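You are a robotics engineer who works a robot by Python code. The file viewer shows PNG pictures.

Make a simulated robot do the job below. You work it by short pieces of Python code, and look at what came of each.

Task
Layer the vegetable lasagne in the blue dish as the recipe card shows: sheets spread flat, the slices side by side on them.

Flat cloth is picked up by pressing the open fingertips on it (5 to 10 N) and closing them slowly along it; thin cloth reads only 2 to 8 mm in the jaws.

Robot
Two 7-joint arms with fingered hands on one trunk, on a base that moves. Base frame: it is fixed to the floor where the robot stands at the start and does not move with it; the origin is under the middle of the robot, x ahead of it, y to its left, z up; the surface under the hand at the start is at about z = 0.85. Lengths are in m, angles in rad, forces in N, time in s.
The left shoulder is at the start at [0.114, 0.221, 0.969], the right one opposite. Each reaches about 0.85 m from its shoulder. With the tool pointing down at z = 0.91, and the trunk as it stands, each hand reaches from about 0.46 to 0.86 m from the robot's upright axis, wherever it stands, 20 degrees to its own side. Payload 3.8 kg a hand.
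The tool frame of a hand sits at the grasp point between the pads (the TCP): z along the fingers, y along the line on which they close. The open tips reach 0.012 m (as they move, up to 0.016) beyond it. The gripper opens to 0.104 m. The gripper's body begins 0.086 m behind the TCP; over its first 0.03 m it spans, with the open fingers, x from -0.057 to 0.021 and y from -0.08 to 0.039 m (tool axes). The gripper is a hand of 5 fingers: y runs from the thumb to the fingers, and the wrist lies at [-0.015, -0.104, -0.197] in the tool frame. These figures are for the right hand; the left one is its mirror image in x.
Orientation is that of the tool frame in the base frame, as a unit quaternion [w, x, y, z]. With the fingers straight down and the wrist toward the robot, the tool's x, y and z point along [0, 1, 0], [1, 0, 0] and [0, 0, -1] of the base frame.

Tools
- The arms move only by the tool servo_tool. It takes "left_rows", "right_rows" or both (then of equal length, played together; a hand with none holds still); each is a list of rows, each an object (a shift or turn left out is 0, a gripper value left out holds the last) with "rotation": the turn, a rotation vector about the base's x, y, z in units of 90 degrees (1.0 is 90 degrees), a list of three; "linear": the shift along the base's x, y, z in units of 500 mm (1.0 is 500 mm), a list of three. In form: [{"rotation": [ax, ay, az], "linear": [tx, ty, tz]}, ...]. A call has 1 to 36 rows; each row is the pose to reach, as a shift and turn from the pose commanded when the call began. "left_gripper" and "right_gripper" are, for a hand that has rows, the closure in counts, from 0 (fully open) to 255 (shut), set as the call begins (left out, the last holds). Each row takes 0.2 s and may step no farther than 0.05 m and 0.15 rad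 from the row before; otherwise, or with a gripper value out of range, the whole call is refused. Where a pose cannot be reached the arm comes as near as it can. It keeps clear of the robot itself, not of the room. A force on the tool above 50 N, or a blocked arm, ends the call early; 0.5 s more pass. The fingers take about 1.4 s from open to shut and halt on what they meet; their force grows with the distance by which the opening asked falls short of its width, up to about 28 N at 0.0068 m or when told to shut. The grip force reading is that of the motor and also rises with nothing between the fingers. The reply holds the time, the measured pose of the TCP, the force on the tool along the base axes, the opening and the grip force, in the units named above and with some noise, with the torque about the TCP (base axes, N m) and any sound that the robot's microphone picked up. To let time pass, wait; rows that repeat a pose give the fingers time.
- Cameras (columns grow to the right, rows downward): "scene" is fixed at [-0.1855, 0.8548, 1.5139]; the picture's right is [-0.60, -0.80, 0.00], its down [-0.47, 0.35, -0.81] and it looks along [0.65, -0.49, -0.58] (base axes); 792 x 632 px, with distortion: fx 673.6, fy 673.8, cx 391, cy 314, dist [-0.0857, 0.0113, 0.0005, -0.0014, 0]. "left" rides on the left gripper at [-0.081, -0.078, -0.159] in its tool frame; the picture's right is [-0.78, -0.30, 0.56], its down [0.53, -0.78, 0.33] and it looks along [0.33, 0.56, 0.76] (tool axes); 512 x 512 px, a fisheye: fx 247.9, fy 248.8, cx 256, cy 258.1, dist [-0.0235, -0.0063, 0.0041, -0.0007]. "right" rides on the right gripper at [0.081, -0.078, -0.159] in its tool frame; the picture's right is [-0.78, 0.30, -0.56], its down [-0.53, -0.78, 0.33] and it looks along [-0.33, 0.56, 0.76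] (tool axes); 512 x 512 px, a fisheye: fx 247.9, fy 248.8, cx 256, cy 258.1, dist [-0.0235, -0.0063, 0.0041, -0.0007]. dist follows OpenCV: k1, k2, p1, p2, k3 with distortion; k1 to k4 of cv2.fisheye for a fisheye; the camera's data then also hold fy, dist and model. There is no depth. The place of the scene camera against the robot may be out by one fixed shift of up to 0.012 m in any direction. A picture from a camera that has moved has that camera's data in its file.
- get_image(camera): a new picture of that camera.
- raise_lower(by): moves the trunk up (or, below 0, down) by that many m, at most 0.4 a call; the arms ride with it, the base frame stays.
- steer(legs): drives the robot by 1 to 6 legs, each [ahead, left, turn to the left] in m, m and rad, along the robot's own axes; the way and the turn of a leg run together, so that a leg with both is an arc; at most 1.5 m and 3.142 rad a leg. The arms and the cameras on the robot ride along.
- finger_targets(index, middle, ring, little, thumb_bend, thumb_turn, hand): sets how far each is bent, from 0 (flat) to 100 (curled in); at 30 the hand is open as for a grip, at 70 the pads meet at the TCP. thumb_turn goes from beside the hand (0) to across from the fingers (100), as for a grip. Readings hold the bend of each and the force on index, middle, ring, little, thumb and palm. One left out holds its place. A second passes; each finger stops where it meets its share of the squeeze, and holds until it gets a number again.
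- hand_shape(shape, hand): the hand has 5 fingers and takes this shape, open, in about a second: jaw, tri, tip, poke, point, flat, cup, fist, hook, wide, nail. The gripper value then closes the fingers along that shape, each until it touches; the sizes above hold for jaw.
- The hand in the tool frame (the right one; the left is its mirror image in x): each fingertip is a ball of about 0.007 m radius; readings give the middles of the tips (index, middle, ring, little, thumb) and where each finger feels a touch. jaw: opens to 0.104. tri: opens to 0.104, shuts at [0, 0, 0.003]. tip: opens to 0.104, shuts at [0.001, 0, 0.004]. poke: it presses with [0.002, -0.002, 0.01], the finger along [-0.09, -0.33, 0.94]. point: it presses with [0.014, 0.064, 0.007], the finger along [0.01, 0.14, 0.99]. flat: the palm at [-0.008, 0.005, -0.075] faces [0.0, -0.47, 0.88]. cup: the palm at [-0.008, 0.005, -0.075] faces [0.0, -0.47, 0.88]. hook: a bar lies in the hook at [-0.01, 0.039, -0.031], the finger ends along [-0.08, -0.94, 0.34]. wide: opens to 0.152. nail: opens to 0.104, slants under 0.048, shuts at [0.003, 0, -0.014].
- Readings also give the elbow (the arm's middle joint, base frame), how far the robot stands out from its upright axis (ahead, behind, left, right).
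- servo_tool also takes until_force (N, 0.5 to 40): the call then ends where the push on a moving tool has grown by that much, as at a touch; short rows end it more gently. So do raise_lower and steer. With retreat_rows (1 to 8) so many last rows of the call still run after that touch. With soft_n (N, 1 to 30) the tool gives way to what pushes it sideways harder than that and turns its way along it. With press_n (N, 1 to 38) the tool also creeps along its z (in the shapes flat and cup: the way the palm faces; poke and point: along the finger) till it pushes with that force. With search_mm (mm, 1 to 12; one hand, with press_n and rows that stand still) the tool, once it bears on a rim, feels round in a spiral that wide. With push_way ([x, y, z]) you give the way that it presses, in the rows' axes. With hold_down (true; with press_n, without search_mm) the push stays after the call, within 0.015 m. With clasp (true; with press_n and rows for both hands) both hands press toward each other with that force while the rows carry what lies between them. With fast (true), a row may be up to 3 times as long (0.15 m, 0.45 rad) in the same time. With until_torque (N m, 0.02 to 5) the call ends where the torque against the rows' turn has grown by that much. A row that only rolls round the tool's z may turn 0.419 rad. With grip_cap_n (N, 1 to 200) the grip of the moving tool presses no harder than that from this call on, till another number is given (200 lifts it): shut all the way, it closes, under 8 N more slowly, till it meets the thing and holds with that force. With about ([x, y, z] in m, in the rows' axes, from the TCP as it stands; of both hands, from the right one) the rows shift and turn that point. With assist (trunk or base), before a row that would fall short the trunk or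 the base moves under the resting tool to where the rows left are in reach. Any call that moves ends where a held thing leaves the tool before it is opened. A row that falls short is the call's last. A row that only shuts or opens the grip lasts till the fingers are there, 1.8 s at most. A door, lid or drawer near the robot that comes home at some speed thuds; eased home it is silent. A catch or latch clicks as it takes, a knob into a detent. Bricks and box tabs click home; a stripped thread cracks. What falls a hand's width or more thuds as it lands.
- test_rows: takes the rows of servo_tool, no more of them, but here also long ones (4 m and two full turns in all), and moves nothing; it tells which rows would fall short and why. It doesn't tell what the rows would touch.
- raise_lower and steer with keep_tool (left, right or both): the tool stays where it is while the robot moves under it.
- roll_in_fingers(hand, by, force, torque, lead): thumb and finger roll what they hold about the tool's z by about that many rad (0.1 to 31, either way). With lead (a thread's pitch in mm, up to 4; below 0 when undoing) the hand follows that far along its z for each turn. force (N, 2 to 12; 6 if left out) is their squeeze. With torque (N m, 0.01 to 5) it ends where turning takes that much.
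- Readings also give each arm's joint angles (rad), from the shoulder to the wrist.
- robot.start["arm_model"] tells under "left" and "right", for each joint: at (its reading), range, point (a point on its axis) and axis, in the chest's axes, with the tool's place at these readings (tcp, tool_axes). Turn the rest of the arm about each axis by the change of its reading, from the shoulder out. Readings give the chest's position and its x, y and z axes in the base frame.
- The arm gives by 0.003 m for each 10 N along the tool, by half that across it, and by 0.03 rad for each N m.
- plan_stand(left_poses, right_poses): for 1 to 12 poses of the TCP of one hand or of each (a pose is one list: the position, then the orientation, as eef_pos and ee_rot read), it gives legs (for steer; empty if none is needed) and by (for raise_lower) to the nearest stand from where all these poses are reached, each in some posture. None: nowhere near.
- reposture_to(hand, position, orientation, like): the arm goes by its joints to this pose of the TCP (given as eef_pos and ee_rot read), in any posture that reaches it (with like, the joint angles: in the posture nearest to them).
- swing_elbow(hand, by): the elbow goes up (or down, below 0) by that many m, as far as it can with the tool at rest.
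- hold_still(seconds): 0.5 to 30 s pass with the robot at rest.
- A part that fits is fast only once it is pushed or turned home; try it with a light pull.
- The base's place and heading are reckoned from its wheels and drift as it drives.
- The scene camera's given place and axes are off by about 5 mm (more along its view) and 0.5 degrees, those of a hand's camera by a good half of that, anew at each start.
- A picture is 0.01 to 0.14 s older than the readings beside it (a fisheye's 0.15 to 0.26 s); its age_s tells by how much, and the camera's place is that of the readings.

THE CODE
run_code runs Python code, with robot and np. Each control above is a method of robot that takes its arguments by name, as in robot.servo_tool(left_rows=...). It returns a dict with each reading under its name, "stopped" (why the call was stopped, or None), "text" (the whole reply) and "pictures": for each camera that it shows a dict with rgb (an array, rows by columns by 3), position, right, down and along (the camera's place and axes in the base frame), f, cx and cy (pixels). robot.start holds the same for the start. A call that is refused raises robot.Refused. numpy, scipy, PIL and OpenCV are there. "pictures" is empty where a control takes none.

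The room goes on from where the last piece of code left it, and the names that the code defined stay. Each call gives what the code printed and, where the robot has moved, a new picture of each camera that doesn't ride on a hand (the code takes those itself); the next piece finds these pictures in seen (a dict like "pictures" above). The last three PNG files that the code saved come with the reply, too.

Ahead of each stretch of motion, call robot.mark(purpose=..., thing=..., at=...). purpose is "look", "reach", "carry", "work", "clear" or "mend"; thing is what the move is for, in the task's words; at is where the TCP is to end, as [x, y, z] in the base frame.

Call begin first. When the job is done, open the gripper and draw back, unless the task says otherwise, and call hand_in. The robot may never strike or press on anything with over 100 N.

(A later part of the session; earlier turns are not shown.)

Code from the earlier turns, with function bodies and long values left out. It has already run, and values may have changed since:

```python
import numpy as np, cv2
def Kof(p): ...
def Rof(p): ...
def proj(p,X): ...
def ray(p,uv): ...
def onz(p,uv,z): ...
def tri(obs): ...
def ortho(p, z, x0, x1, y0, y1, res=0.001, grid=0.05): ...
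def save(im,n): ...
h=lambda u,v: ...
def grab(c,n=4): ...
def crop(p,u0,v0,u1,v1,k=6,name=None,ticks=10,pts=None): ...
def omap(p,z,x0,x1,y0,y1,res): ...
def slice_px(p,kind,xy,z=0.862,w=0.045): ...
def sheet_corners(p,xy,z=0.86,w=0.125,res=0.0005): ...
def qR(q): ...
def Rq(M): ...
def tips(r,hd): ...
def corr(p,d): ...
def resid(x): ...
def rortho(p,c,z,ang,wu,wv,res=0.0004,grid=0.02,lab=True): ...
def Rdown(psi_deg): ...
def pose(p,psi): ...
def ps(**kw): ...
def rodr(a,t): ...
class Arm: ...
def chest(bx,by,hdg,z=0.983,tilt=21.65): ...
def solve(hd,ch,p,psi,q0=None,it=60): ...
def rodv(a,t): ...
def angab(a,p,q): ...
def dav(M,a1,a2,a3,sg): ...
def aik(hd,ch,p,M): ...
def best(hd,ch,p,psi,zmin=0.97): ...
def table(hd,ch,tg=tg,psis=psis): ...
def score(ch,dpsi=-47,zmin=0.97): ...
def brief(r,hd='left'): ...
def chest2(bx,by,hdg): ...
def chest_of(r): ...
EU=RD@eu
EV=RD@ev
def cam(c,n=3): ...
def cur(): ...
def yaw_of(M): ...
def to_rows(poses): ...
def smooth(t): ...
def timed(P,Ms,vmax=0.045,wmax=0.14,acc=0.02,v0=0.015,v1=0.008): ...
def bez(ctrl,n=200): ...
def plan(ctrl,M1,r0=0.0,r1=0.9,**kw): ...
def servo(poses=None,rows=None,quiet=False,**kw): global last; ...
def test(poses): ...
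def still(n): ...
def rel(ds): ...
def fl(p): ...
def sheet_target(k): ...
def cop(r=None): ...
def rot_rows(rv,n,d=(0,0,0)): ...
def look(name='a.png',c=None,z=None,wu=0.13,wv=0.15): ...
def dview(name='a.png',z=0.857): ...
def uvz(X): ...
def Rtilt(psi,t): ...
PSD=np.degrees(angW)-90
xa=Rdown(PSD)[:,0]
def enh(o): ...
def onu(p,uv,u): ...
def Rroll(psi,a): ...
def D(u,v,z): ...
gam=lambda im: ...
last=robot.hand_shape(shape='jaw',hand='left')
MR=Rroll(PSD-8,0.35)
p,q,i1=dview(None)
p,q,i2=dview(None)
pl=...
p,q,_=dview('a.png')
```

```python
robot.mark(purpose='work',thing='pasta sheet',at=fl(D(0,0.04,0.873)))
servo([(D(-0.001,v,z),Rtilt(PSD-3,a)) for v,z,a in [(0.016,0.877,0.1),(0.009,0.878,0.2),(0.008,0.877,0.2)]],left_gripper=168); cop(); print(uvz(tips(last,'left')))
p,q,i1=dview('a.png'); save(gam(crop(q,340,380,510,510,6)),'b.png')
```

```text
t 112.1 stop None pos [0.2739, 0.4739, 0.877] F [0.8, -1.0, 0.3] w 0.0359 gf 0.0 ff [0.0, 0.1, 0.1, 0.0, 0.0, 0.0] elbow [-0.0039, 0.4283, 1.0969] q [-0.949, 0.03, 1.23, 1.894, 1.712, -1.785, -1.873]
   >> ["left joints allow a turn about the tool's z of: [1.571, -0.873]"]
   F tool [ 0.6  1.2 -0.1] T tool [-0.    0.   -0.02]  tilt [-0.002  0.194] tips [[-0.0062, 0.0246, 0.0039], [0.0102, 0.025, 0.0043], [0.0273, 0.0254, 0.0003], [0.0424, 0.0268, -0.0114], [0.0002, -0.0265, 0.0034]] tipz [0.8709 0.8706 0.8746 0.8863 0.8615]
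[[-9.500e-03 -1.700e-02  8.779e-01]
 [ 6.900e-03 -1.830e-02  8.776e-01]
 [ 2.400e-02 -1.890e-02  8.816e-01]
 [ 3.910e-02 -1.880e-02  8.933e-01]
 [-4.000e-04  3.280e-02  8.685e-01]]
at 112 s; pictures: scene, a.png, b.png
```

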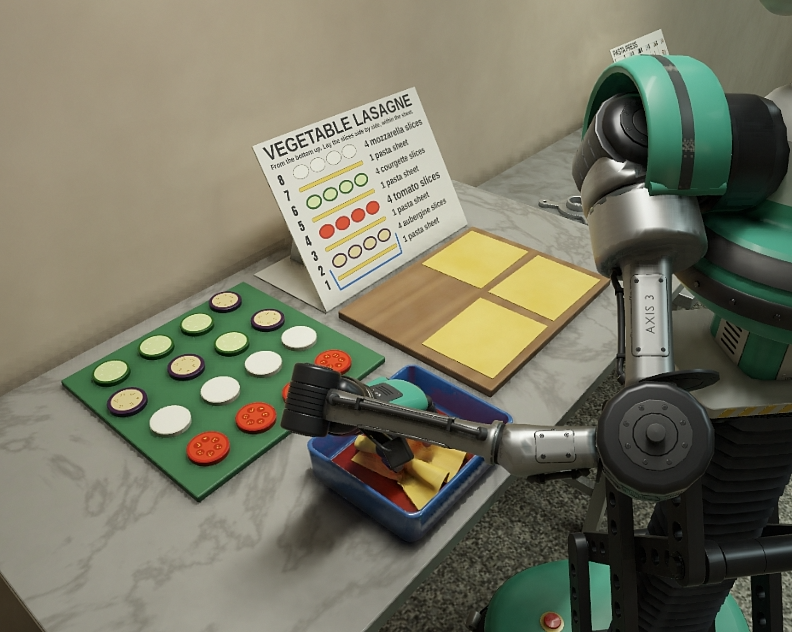

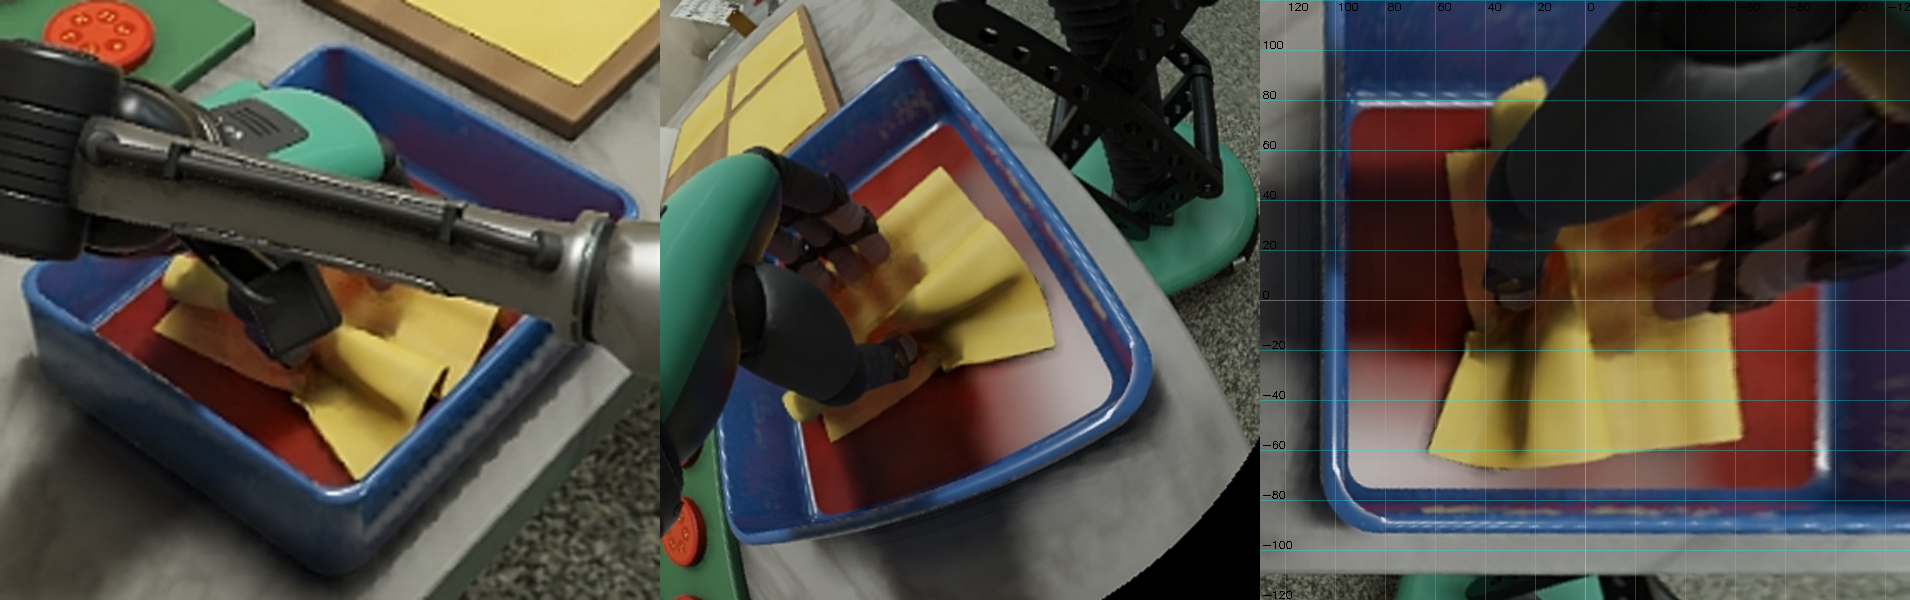

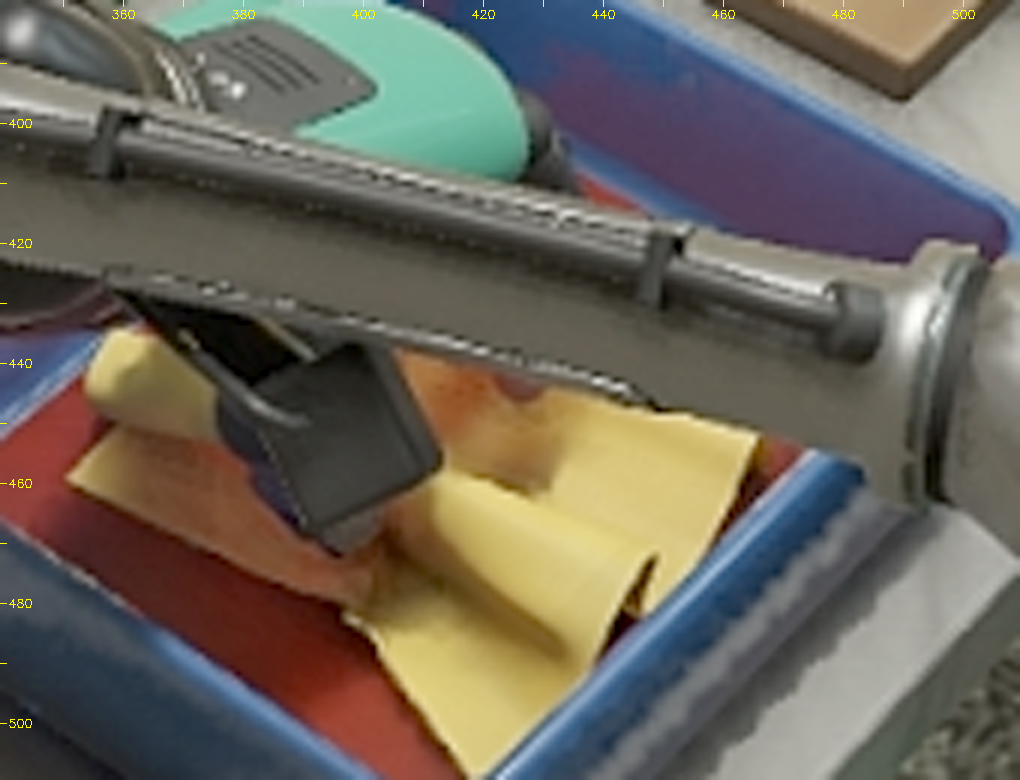

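```python
servo(rows=rel([[0,0,-0.003]]+[[0,0,-0.004]]*2),press_n=3,push_way=[0,0,-1]); cop()
d=EV*0.040+EU*0.002
servo(rows=[{'linear':fl(d*f/0.5),'rotation':fl(xa*0.0*f)} for f in (0.15,0.35,0.55,0.75,0.9,1,1)],press_n=3,push_way=[0,0,-1]); cop(); print(uvz(tips(last,'left')))
p,q,i1=dview('a.png'); save(gam(crop(q,340,380,510,510,6)),'b.png')
```

```text
t 112.9 stop None pos [0.2733, 0.4739, 0.8739] F [-0.6, 0.6, 6.2] w 0.0365 gf 0.0 ff [0.1, 0.0, 0.0, 0.1, 0.1, 0.1] elbow [-0.0036, 0.4297, 1.0939] q [-0.944, 0.031, 1.223, 1.885, 1.702, -1.778, -1.881]
   >> ["left joints allow a turn about the tool's z of: [1.571, -0.873]"]
   F tool [-0.5  0.5 -6.2] T tool [ 0.14  0.01 -0.01] cop y -0.022 x 0.002 tilt [-0.002  0.188] tips [[-0.0062, 0.0246, 0.0039], [0.0102, 0.025, 0.0043], [0.0273, 0.0254, 0.0003], [0.0424, 0.0268, -0.0114], [0.0002, -0.0265, 0.0034]] tipz [0.8677 0.8674 0.8713 0.8831 0.8586]
t 114.9 stop None pos [0.2672, 0.5124, 0.8761] F [1.6, -2.4, 4.3] w 0.0359 gf 0.1 ff [0.0, 0.0, 0.1, 0.0, 0.0, 0.1] elbow [0.0071, 0.4505, 1.095] q [-0.956, 0.099, 1.265, 1.747, 1.728, -1.824, -1.957]
   >> ["left joints allow a turn about the tool's z of: [1.396, -1.047]"]
   F tool [ 1.2  3.4 -3.7] T tool [0.1  0.03 0.03] cop y -0.026 x 0.008 tilt [-0.002  0.19 ] tips [[-0.0062, 0.0246, 0.0039], [0.0102, 0.025, 0.0043], [0.0273, 0.0254, 0.0003], [0.0424, 0.0268, -0.0114], [0.0002, -0.0265, 0.0034]] tipz [0.8699 0.8696 0.8736 0.8853 0.8607]
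[[-0.0077  0.0221  0.8769]
 [ 0.0087  0.0206  0.8766]
 [ 0.0258  0.02    0.8806]
 [ 0.0409  0.0199  0.8923]
 [ 0.0017  0.0719  0.8677]]
at 115 s; pictures: scene, a.png, b.png
```

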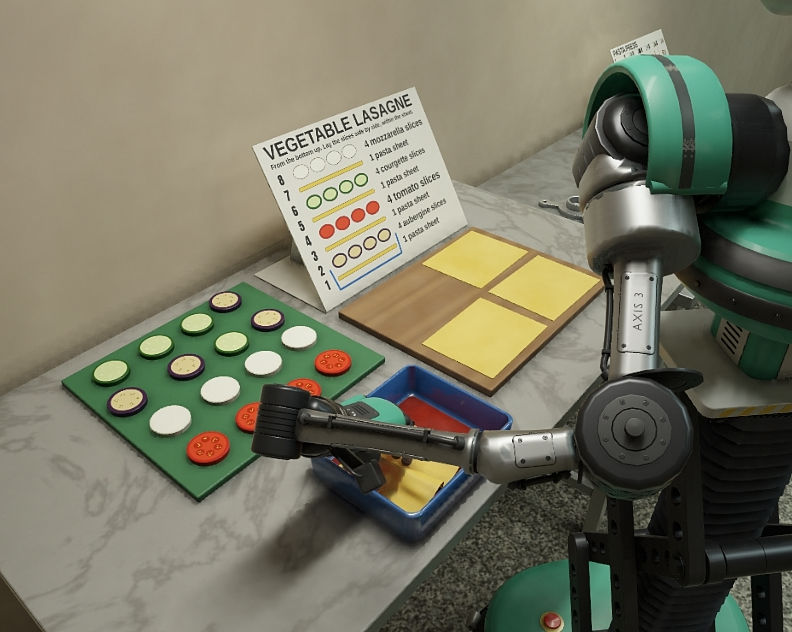

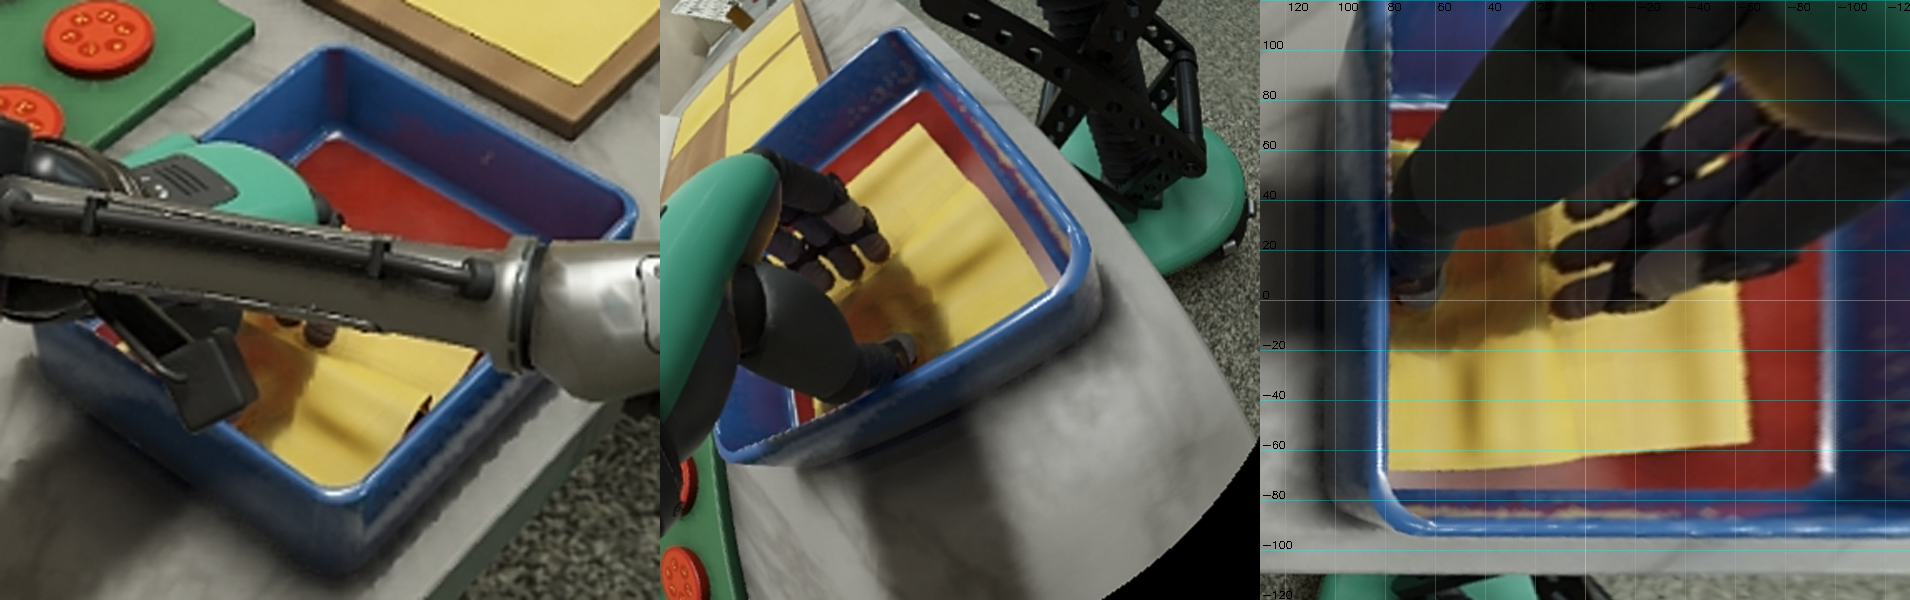

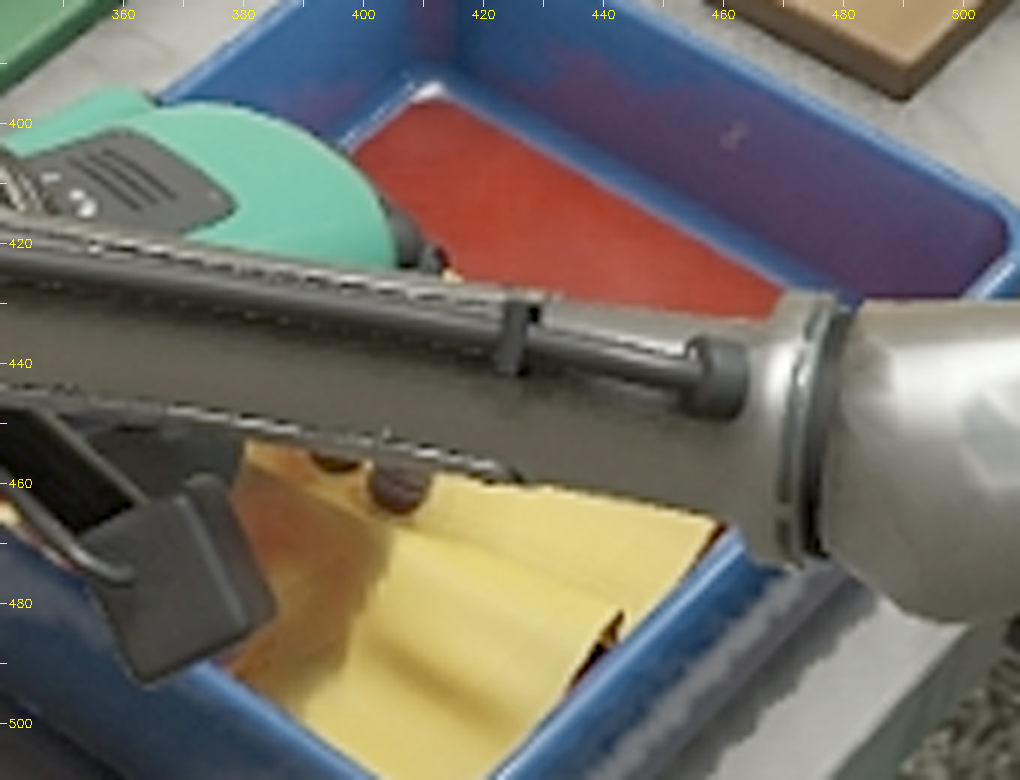

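```python
servo([(D(0.0,v,z),Rtilt(PSD+y,a)) for v,z,a,y in [(0.042,0.883,0.17,-3),(0.028,0.892,0.08,-1),(0.008,0.896,-0.03,1),(-0.006,0.895,-0.12,2)]],left_gripper=130); cop(); print(uvz(tips(last,'left')))
p,q,i1=dview('a.png'); q=cam('scene',8); save(gam(crop(q,340,380,510,510,6)),'b.png')
```

```text
t 116.1 stop None pos [0.2792, 0.46, 0.892] F [-0.8, 0.3, 0.7] w 0.0519 gf 0.2 ff [0.1, 0.1, 0.0, 0.0, 0.0, 0.0] elbow [-0.0354, 0.4265, 1.1319] q [-1.107, -0.033, 1.164, 2.227, 1.511, -1.541, -1.613]
   >> ["left joints allow a turn about the tool's z of: [1.571, -0.524]"]
   F tool [-0.7 -0.6 -0.6] T tool [0.01 0.04 0.01]  tilt [ 0.001 -0.119] tips [[-0.0059, 0.0328, 0.0038], [0.0114, 0.0337, 0.0041], [0.0267, 0.0326, 0.0003], [0.0409, 0.035, -0.0116], [0.0003, -0.0337, 0.0024]] tipz [0.8773 0.8769 0.8809 0.8924 0.8866]
[[-4.500e-03 -3.950e-02  8.843e-01]
 [ 1.280e-02 -3.970e-02  8.839e-01]
 [ 2.810e-02 -3.850e-02  8.879e-01]
 [ 4.240e-02 -4.170e-02  8.994e-01]
 [-8.000e-04  2.650e-02  8.936e-01]]
at 116 s; pictures: scene, a.png, b.png
```

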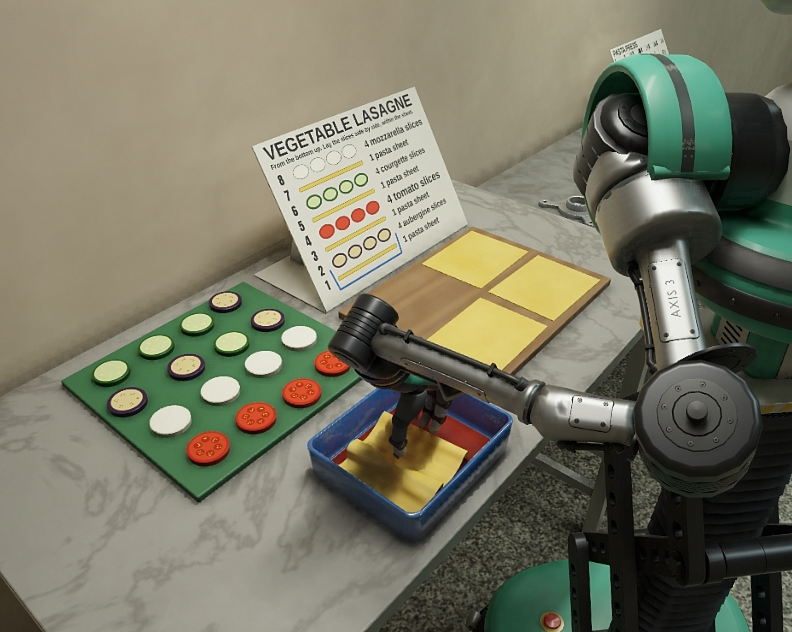

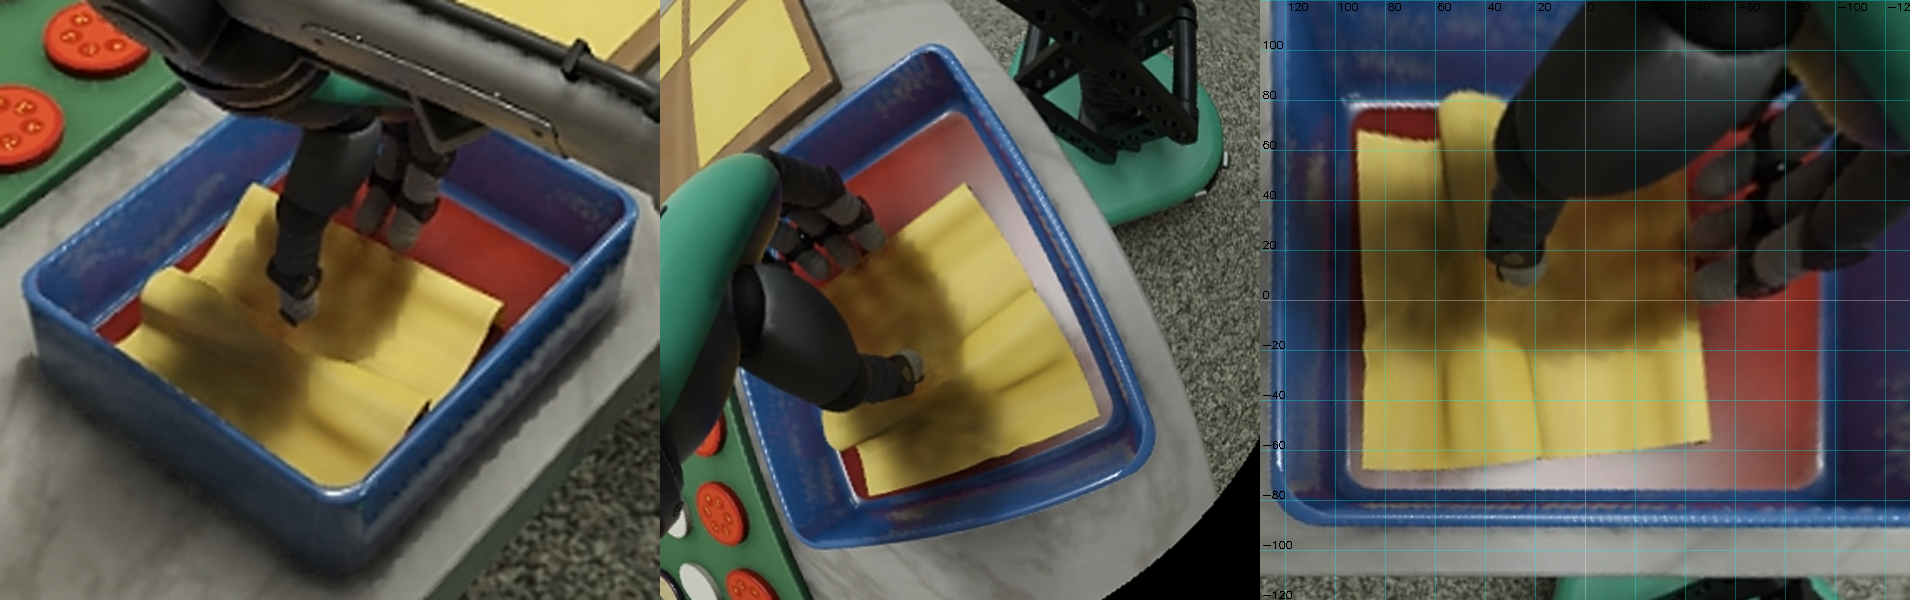

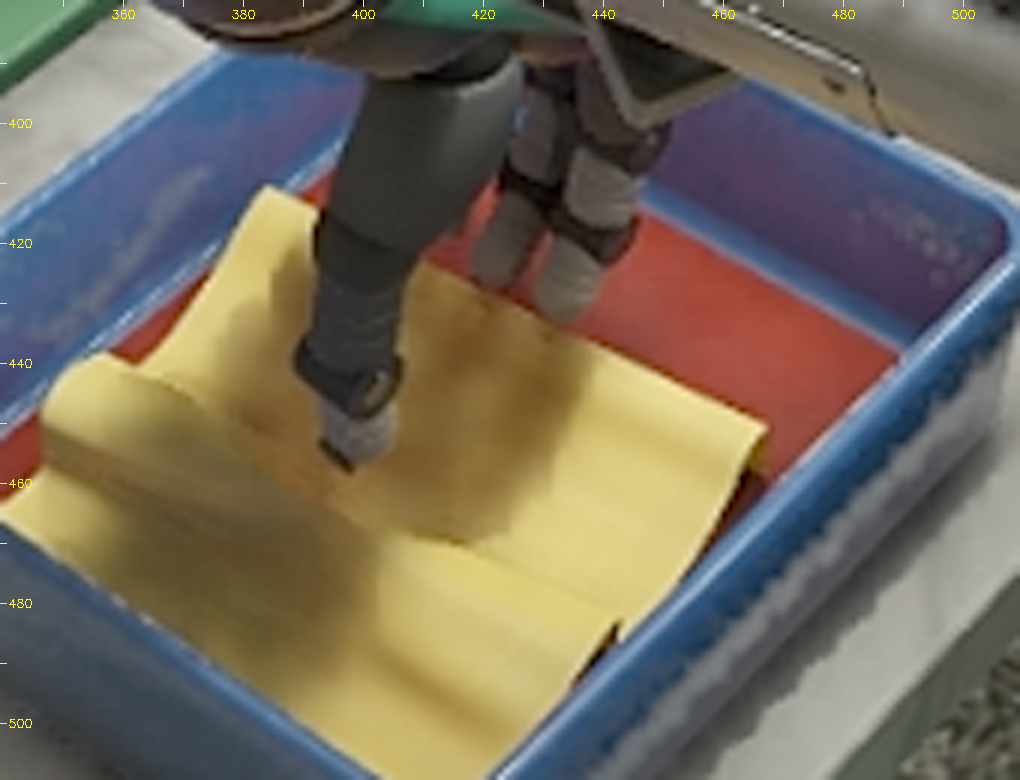

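```python
lu=proj(p,D(-0.0562,-0.0498,0.857))[0]
X,e=tri([(q,(467,450.7)),(p,lu)]); print('near knee',uvz(X),e,lu); kz=X[2]
print('edge',onu(q,(466,458),uvz(X)[0,0]),uvz(onz(q,[(466,458)],0.859)))
print('far knee',uvz(onz(q,[(384,410.5),(425,430.5)],kz)))
for z in (0.868,0.872,0.876): print(z,uvz(onz(q,[(425,430.5)],z)),uvz(onz(p,proj(p,D(-0.015,-0.0455,0.857)),z)))
save(np.hstack([gam(crop(q,445,435,485,480,16)),gam(crop(p,290,225,335,270,16))]),'a.png')
```

```text
near knee [[-0.059  -0.0414  0.8755]] [0.0005 0.0005] [312.73918616 239.19252995]
edge [-0.059  -0.0416  0.8618] [[-0.0576 -0.0438  0.859 ]]
far knee [[ 0.0712 -0.0297  0.8755]
 [ 0.0045 -0.0358  0.8755]]
0.868 [[ 0.0089 -0.0417  0.868 ]] [[-0.0187 -0.0405  0.868 ]]
0.872 [[ 0.0066 -0.0385  0.872 ]] [[-0.02   -0.0387  0.872 ]]
0.876 [[ 0.0042 -0.0353  0.876 ]] [[-0.0214 -0.0369  0.876 ]]
at 116 s; pictures: a.png
```

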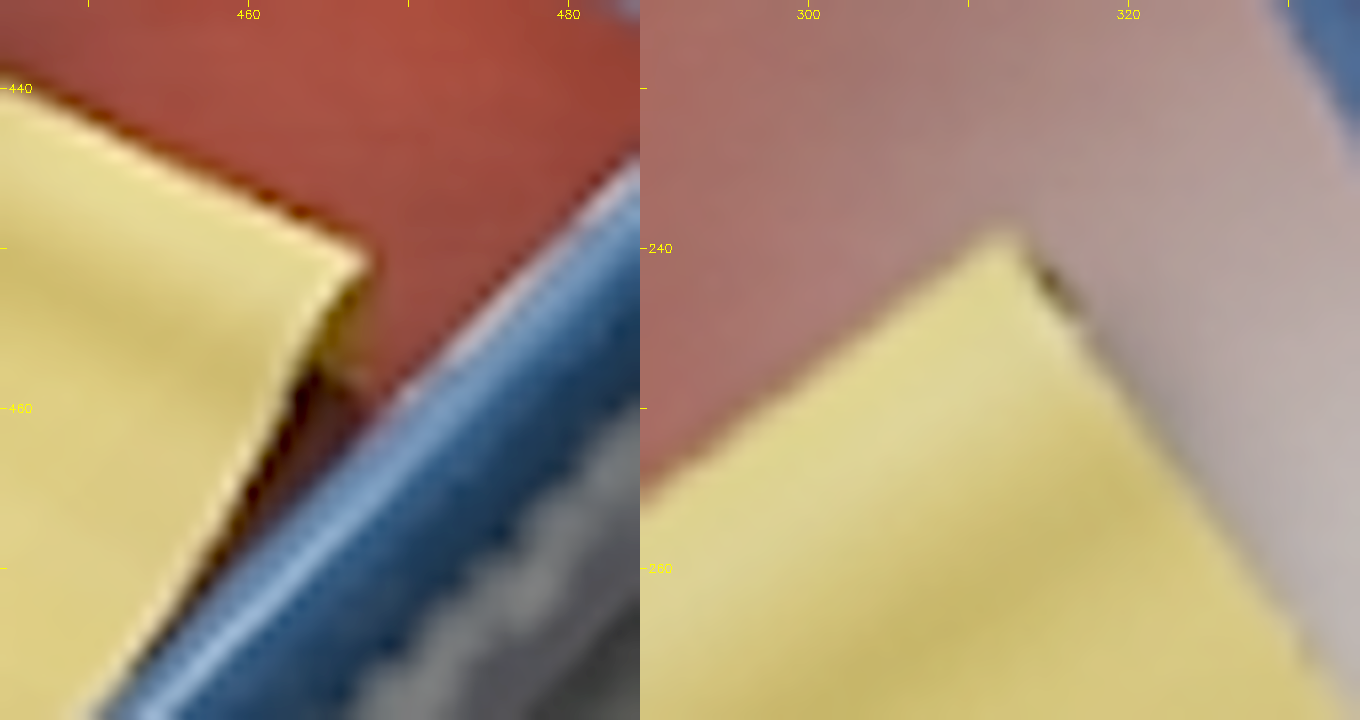

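```python
def tippose(X,M,which='f'):
    T=np.array(last['left_fingertips']); o=T[:2].mean(0) if which=='f' else T[4]
    return (np.array(X)-M@o,M)
pl=[tippose(D(0.002,v,z),Rtilt(PSD+5,a)) for v,z,a in [(-0.040,0.884,-0.2),(-0.037,0.881,-0.26),(-0.032,0.8785,-0.26),(-0.027,0.875,-0.26),(-0.025,0.870,-0.26),(-0.025,0.8665,-0.26)]]
servo(pl); cop(); print(uvz(tips(last,'left')))
p,q,i1=dview('a.png'); q=cam('scene',8); save(gam(crop(q,340,380,510,510,6)),'b.png')
```

```text
t 117.9 stop None pos [0.2722, 0.4743, 0.8785] F [-0.2, 0.0, 0.0] w 0.0519 gf 0.0 ff [0.0, 0.0, 0.0, 0.1, 0.1, 0.0] elbow [-0.0374, 0.4296, 1.1447] q [-1.154, -0.035, 1.108, 2.264, 1.374, -1.452, -1.531]
   >> ["left joints allow a turn about the tool's z of: [1.571, -0.524]"]
   F tool [-0.2 -0.1  0. ] T tool [ 0.02  0.06 -0.01]  tilt [-0.002 -0.251] tips [[-0.0059, 0.0328, 0.0038], [0.0114, 0.0337, 0.0041], [0.0267, 0.0326, 0.0003], [0.0432, 0.0351, -0.0114], [0.0003, -0.0337, 0.0024]] tipz [0.8596 0.859  0.863  0.8736 0.8776]
[[-0.0066 -0.0229  0.8666]
 [ 0.0107 -0.0221  0.866 ]
 [ 0.0259 -0.0206  0.87  ]
 [ 0.0428 -0.0245  0.8806]
 [-0.0062  0.0414  0.8846]]
at 118 s; pictures: scene, a.png, b.png
```

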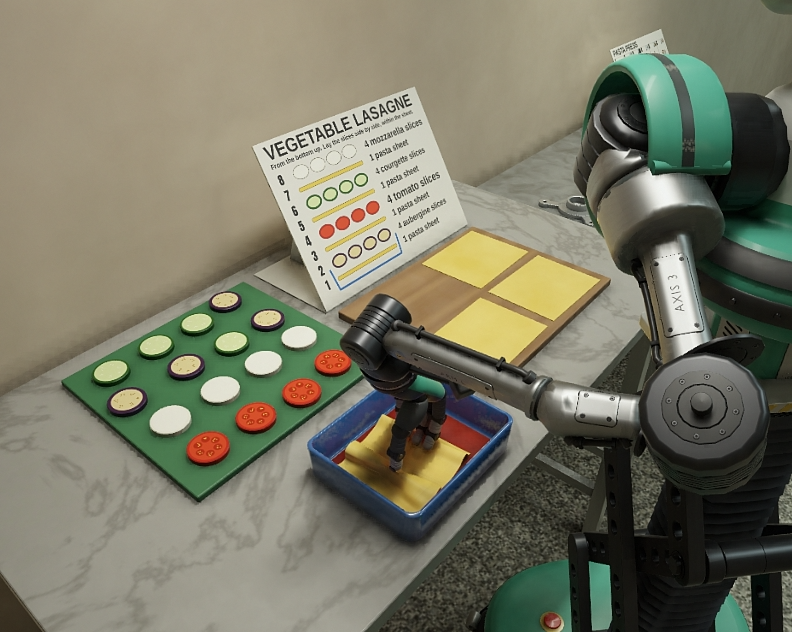

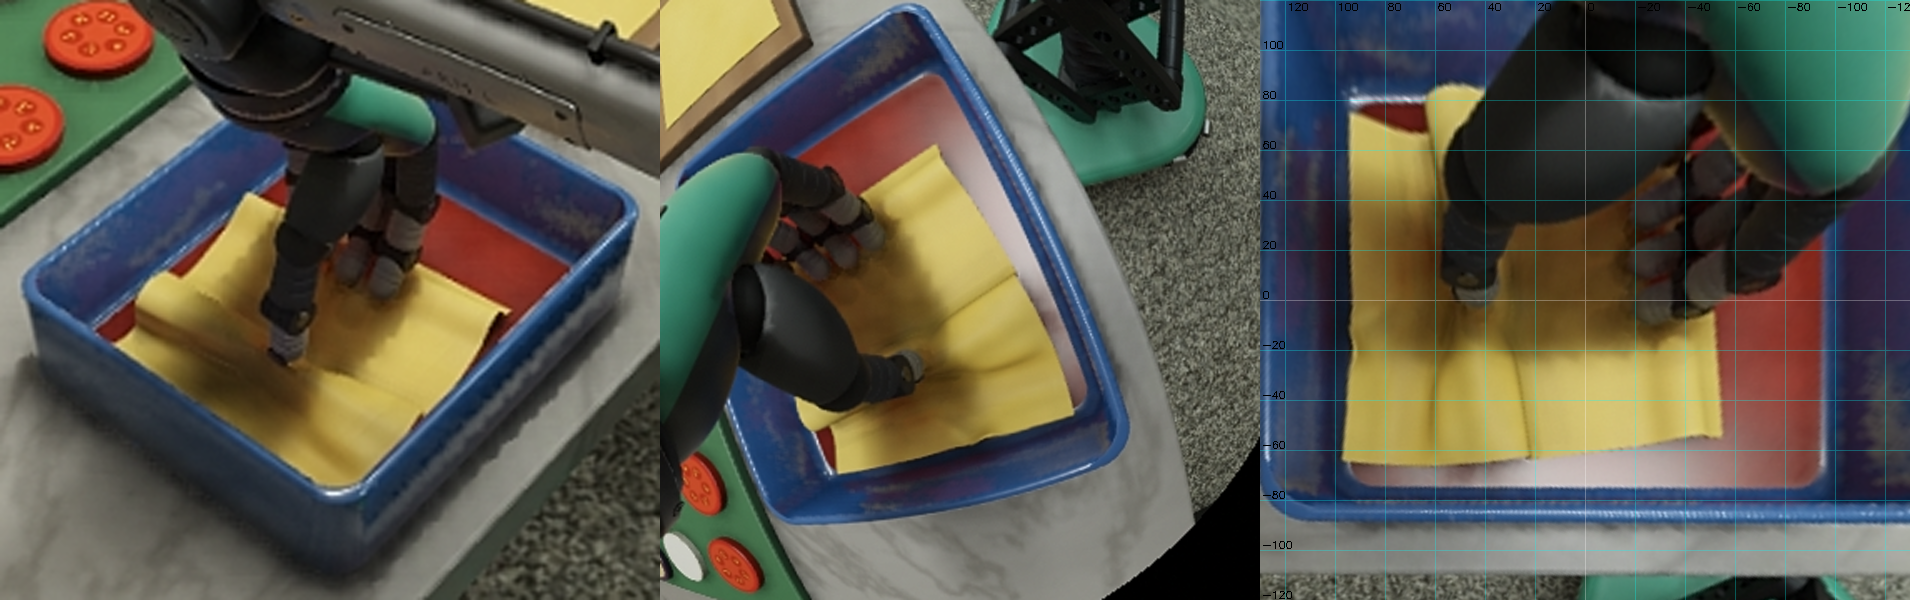

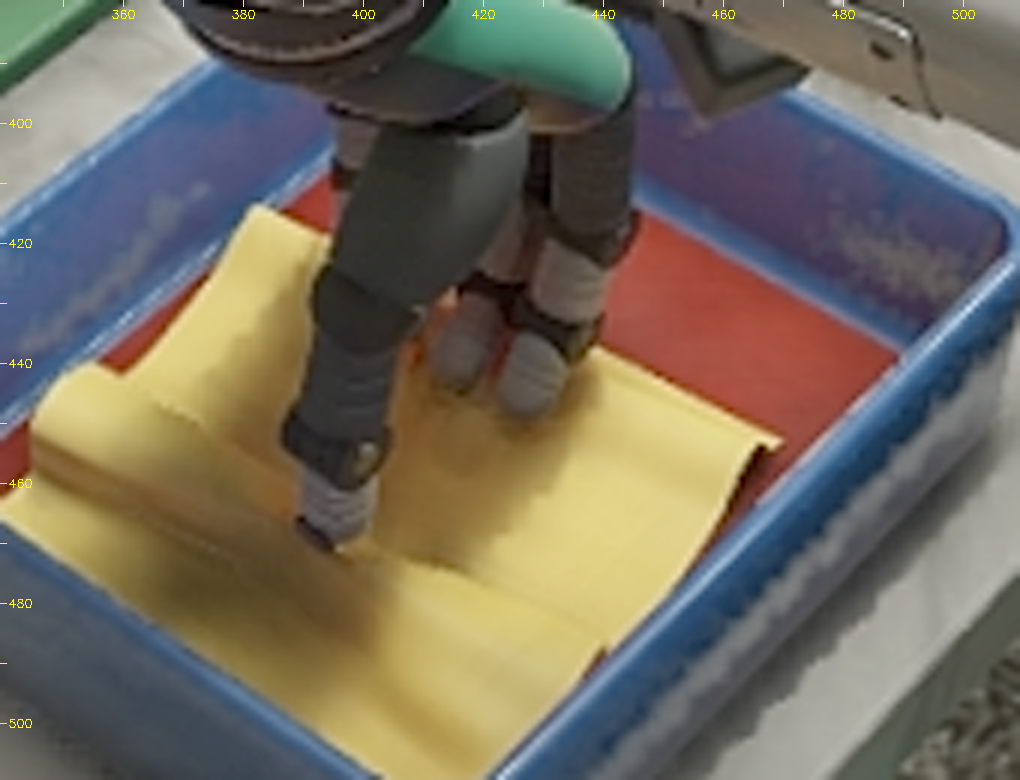

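```python
Mt=Rtilt(PSD+5,-0.26)
servo([tippose(D(0.003,v,z),Mt) for v,z in [(-0.024,0.875),(-0.034,0.878),(-0.038,0.873),(-0.037,0.867)]],quiet=True)
servo(rows=rel([[0,0,-0.002]]*3),press_n=3.5,push_way=[0,0,-1]); cop(); print(uvz(tips(last,'left')))
_,_,i1=dview(None)
d=-EV*0.02
servo(rows=rel([d*f for f in (0.2,0.45,0.7,0.9,1)]),press_n=3.5,push_way=[0,0,-1]); cop(); print(uvz(tips(last,'left')))
p,q,i2=dview(None); save(np.vstack([i1,i2]),'a.png'); q=cam('scene',8); save(gam(crop(q,340,380,510,510,6)),'b.png')
```

```text
>> ["left joints allow a turn about the tool's z of: [1.745, -0.524]"]
t 120.0 stop None pos [0.2765, 0.4595, 0.8773] F [-0.6, -0.8, 2.8] w 0.0513 gf 0.1 ff [0.0, 0.0, 0.1, 0.1, 0.0, 0.1] elbow [-0.0384, 0.4282, 1.1417] q [-1.148, -0.038, 1.075, 2.304, 1.332, -1.44, -1.487]
   >> ["left joints allow a turn about the tool's z of: [1.745, -0.524]"]
   F tool [-0.8 -0.2 -2.9] T tool [-0.13 -0.04  0.04] cop y 0.046 x -0.015 tilt [ 0.005 -0.26 ] tips [[-0.0053, 0.032, 0.0038], [0.0111, 0.0327, 0.0033], [0.0267, 0.0326, 0.0003], [0.0432, 0.0351, -0.0114], [0.0003, -0.0337, 0.0024]] tipz [0.8583 0.8587 0.8617 0.8724 0.8768]
[[-0.0052 -0.0373  0.8653]
 [ 0.0112 -0.0367  0.8657]
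 [ 0.0268 -0.036   0.8687]
 [ 0.0437 -0.04    0.8794]
 [-0.0053  0.026   0.8838]]
t 121.3 stop None pos [0.2801, 0.442, 0.8766] F [-0.9, 2.1, 5.3] w 0.0514 gf 0.1 ff [0.0, 0.0, 0.1, 0.0, 0.0, 0.1] elbow [-0.0387, 0.424, 1.1391] q [-1.141, -0.047, 1.038, 2.353, 1.29, -1.431, -1.436]
   >> ["left joints allow a turn about the tool's z of: [2.094, -0.349]"]
   F tool [-0.2 -3.6 -4.5] T tool [-0.09  0.01  0.01] cop y 0.019 x 0.001 tilt [ 0.005 -0.262] tips [[-0.0061, 0.031, 0.0042], [0.0111, 0.0327, 0.0033], [0.0267, 0.0326, 0.0003], [0.043, 0.0359, -0.0121], [0.0003, -0.0337, 0.0024]] tipz [0.8574 0.8579 0.8609 0.8721 0.8761]
[[-0.0064 -0.0542  0.8644]
 [ 0.0109 -0.0545  0.8649]
 [ 0.0265 -0.0538  0.8679]
 [ 0.0433 -0.0587  0.8791]
 [-0.0057  0.0081  0.8831]]
at 122 s; pictures: scene, a.png, b.png
```

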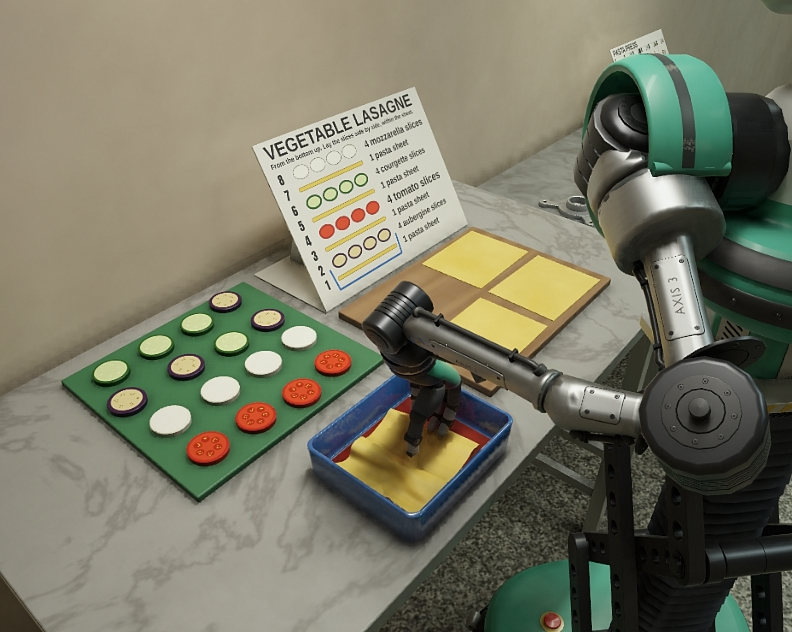

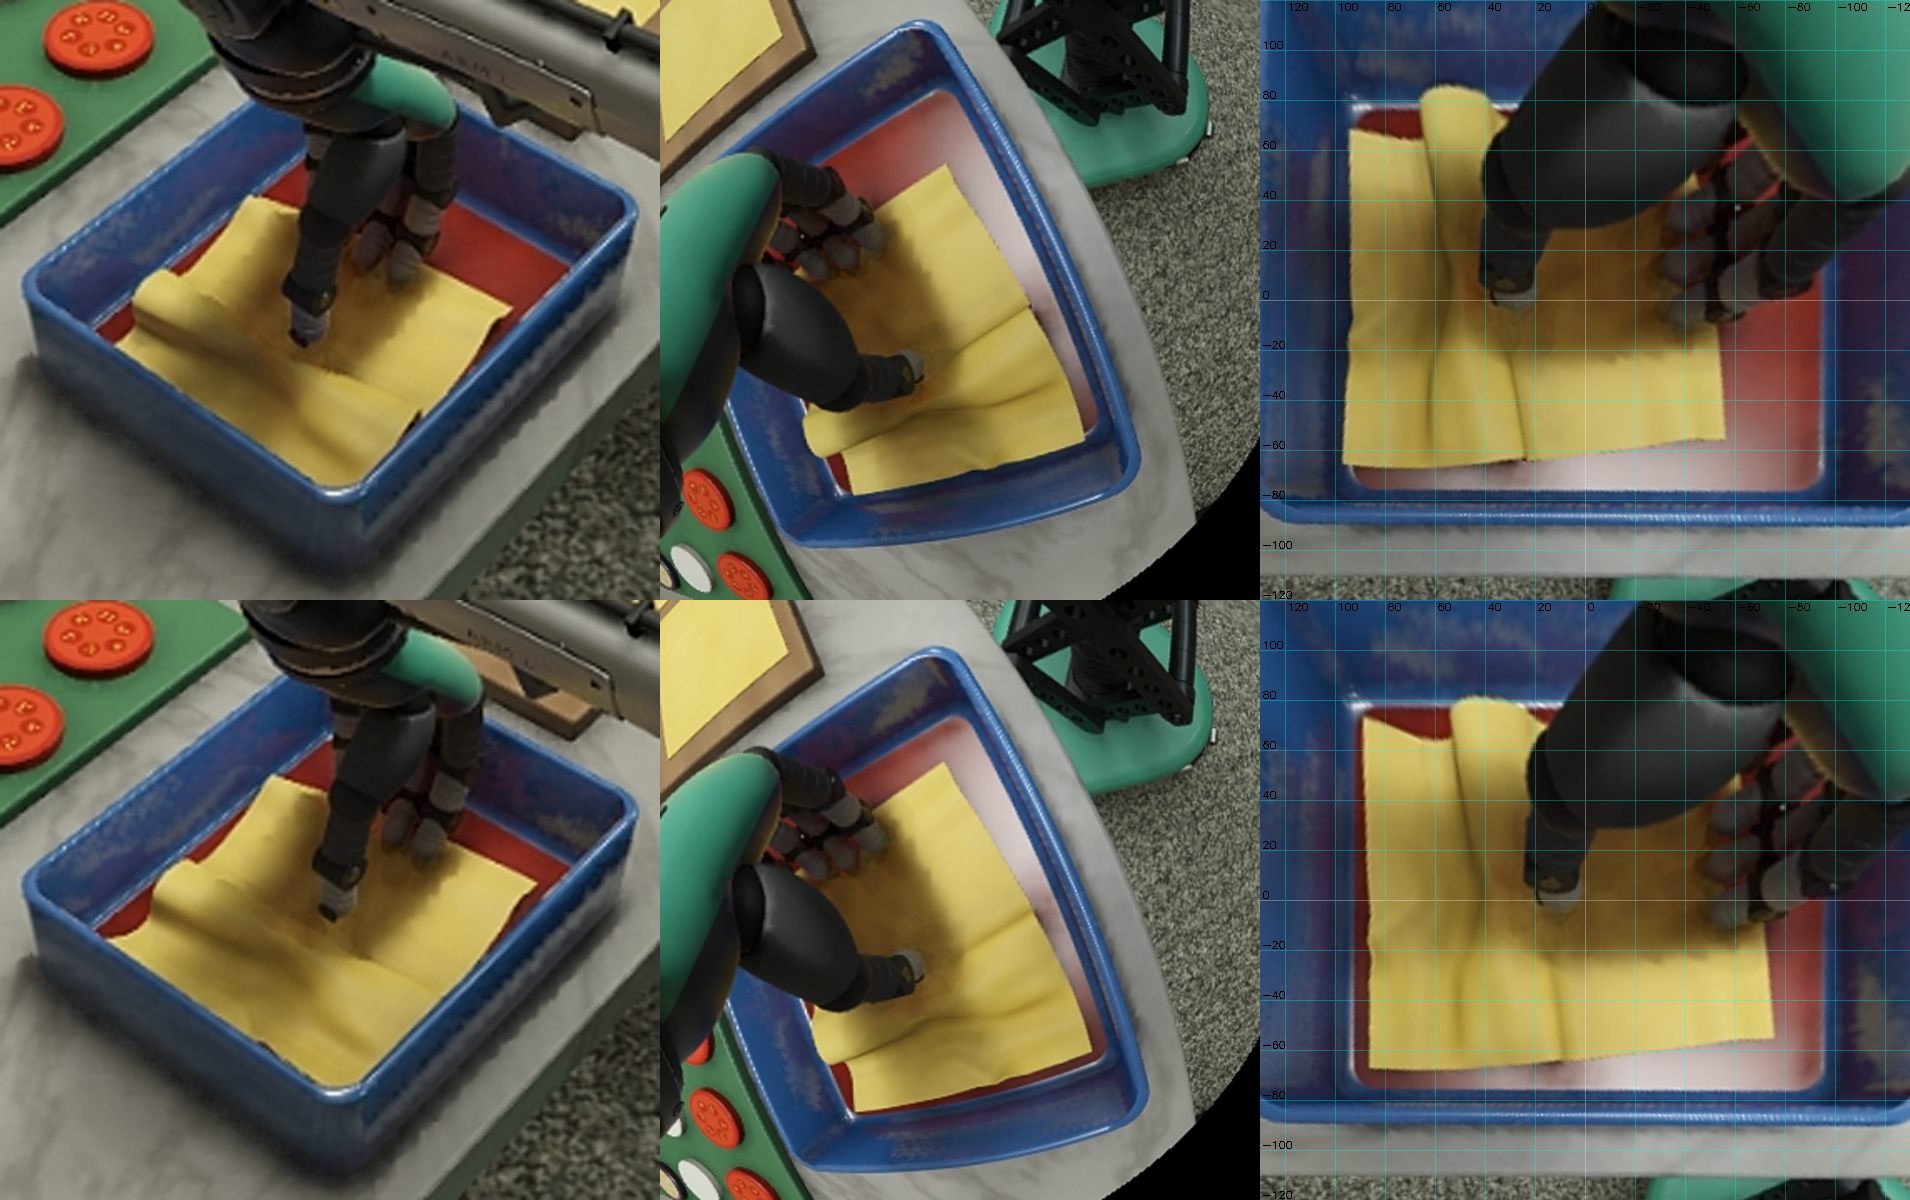

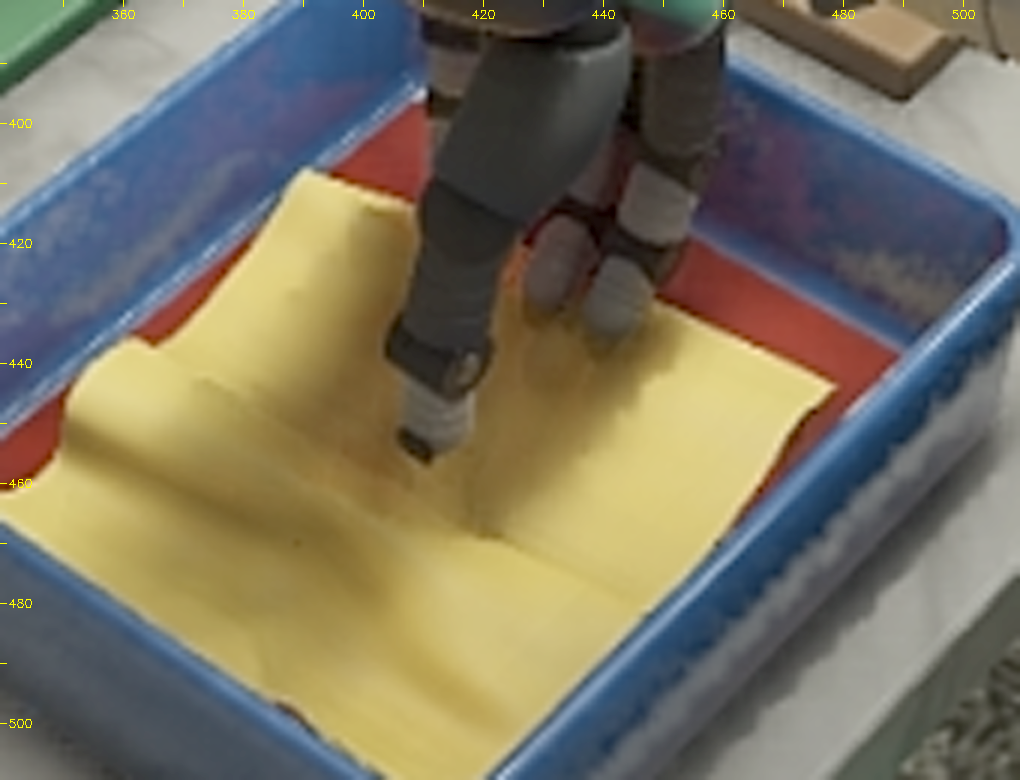

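```python
p0,M0=cur()
servo([(p0+[0,0,0.012],Rtilt(PSD+5,-0.24)),(D(0.008,-0.018,0.9),Rtilt(PSD+5,-0.15)),(D(0.025,-0.010,0.902),Rtilt(PSD+6,-0.08))],left_gripper=90); cop(); print(uvz(tips(last,'left')))
p,q,i1=dview('a.png'); q=cam('scene',8); save(gam(crop(q,330,380,510,510,6)),'b.png')
```

```text
t 122.8 stop None pos [0.3042, 0.4607, 0.9019] F [1.4, 0.1, 0.6] w 0.0689 gf 0.1 ff [0.1, 0.1, 0.1, 0.0, 0.0, 0.0] elbow [-0.0142, 0.43, 1.108] q [-1.014, 0.01, 1.22, 2.196, 1.529, -1.597, -1.52]
   >> ["left joints allow a turn about the tool's z of: [1.745, -0.524]"]
   F tool [ 1.4  0.3 -0.6] T tool [-0.   -0.05  0.  ]  tilt [ 0.    -0.077] tips [[-0.0064, 0.0408, 0.0041], [0.0103, 0.0412, 0.0035], [0.0276, 0.0411, 0.0003], [0.0422, 0.0392, -0.0114], [-0.0003, -0.0416, 0.0034]] tipz [0.8877 0.8882 0.8914 0.9033 0.8947]
[[ 0.0223 -0.0528  0.8947]
 [ 0.0389 -0.0516  0.8952]
 [ 0.0562 -0.0501  0.8984]
 [ 0.0706 -0.0477  0.9103]
 [ 0.0203  0.0295  0.9017]]
at 123 s; pictures: scene, a.png, b.png
```

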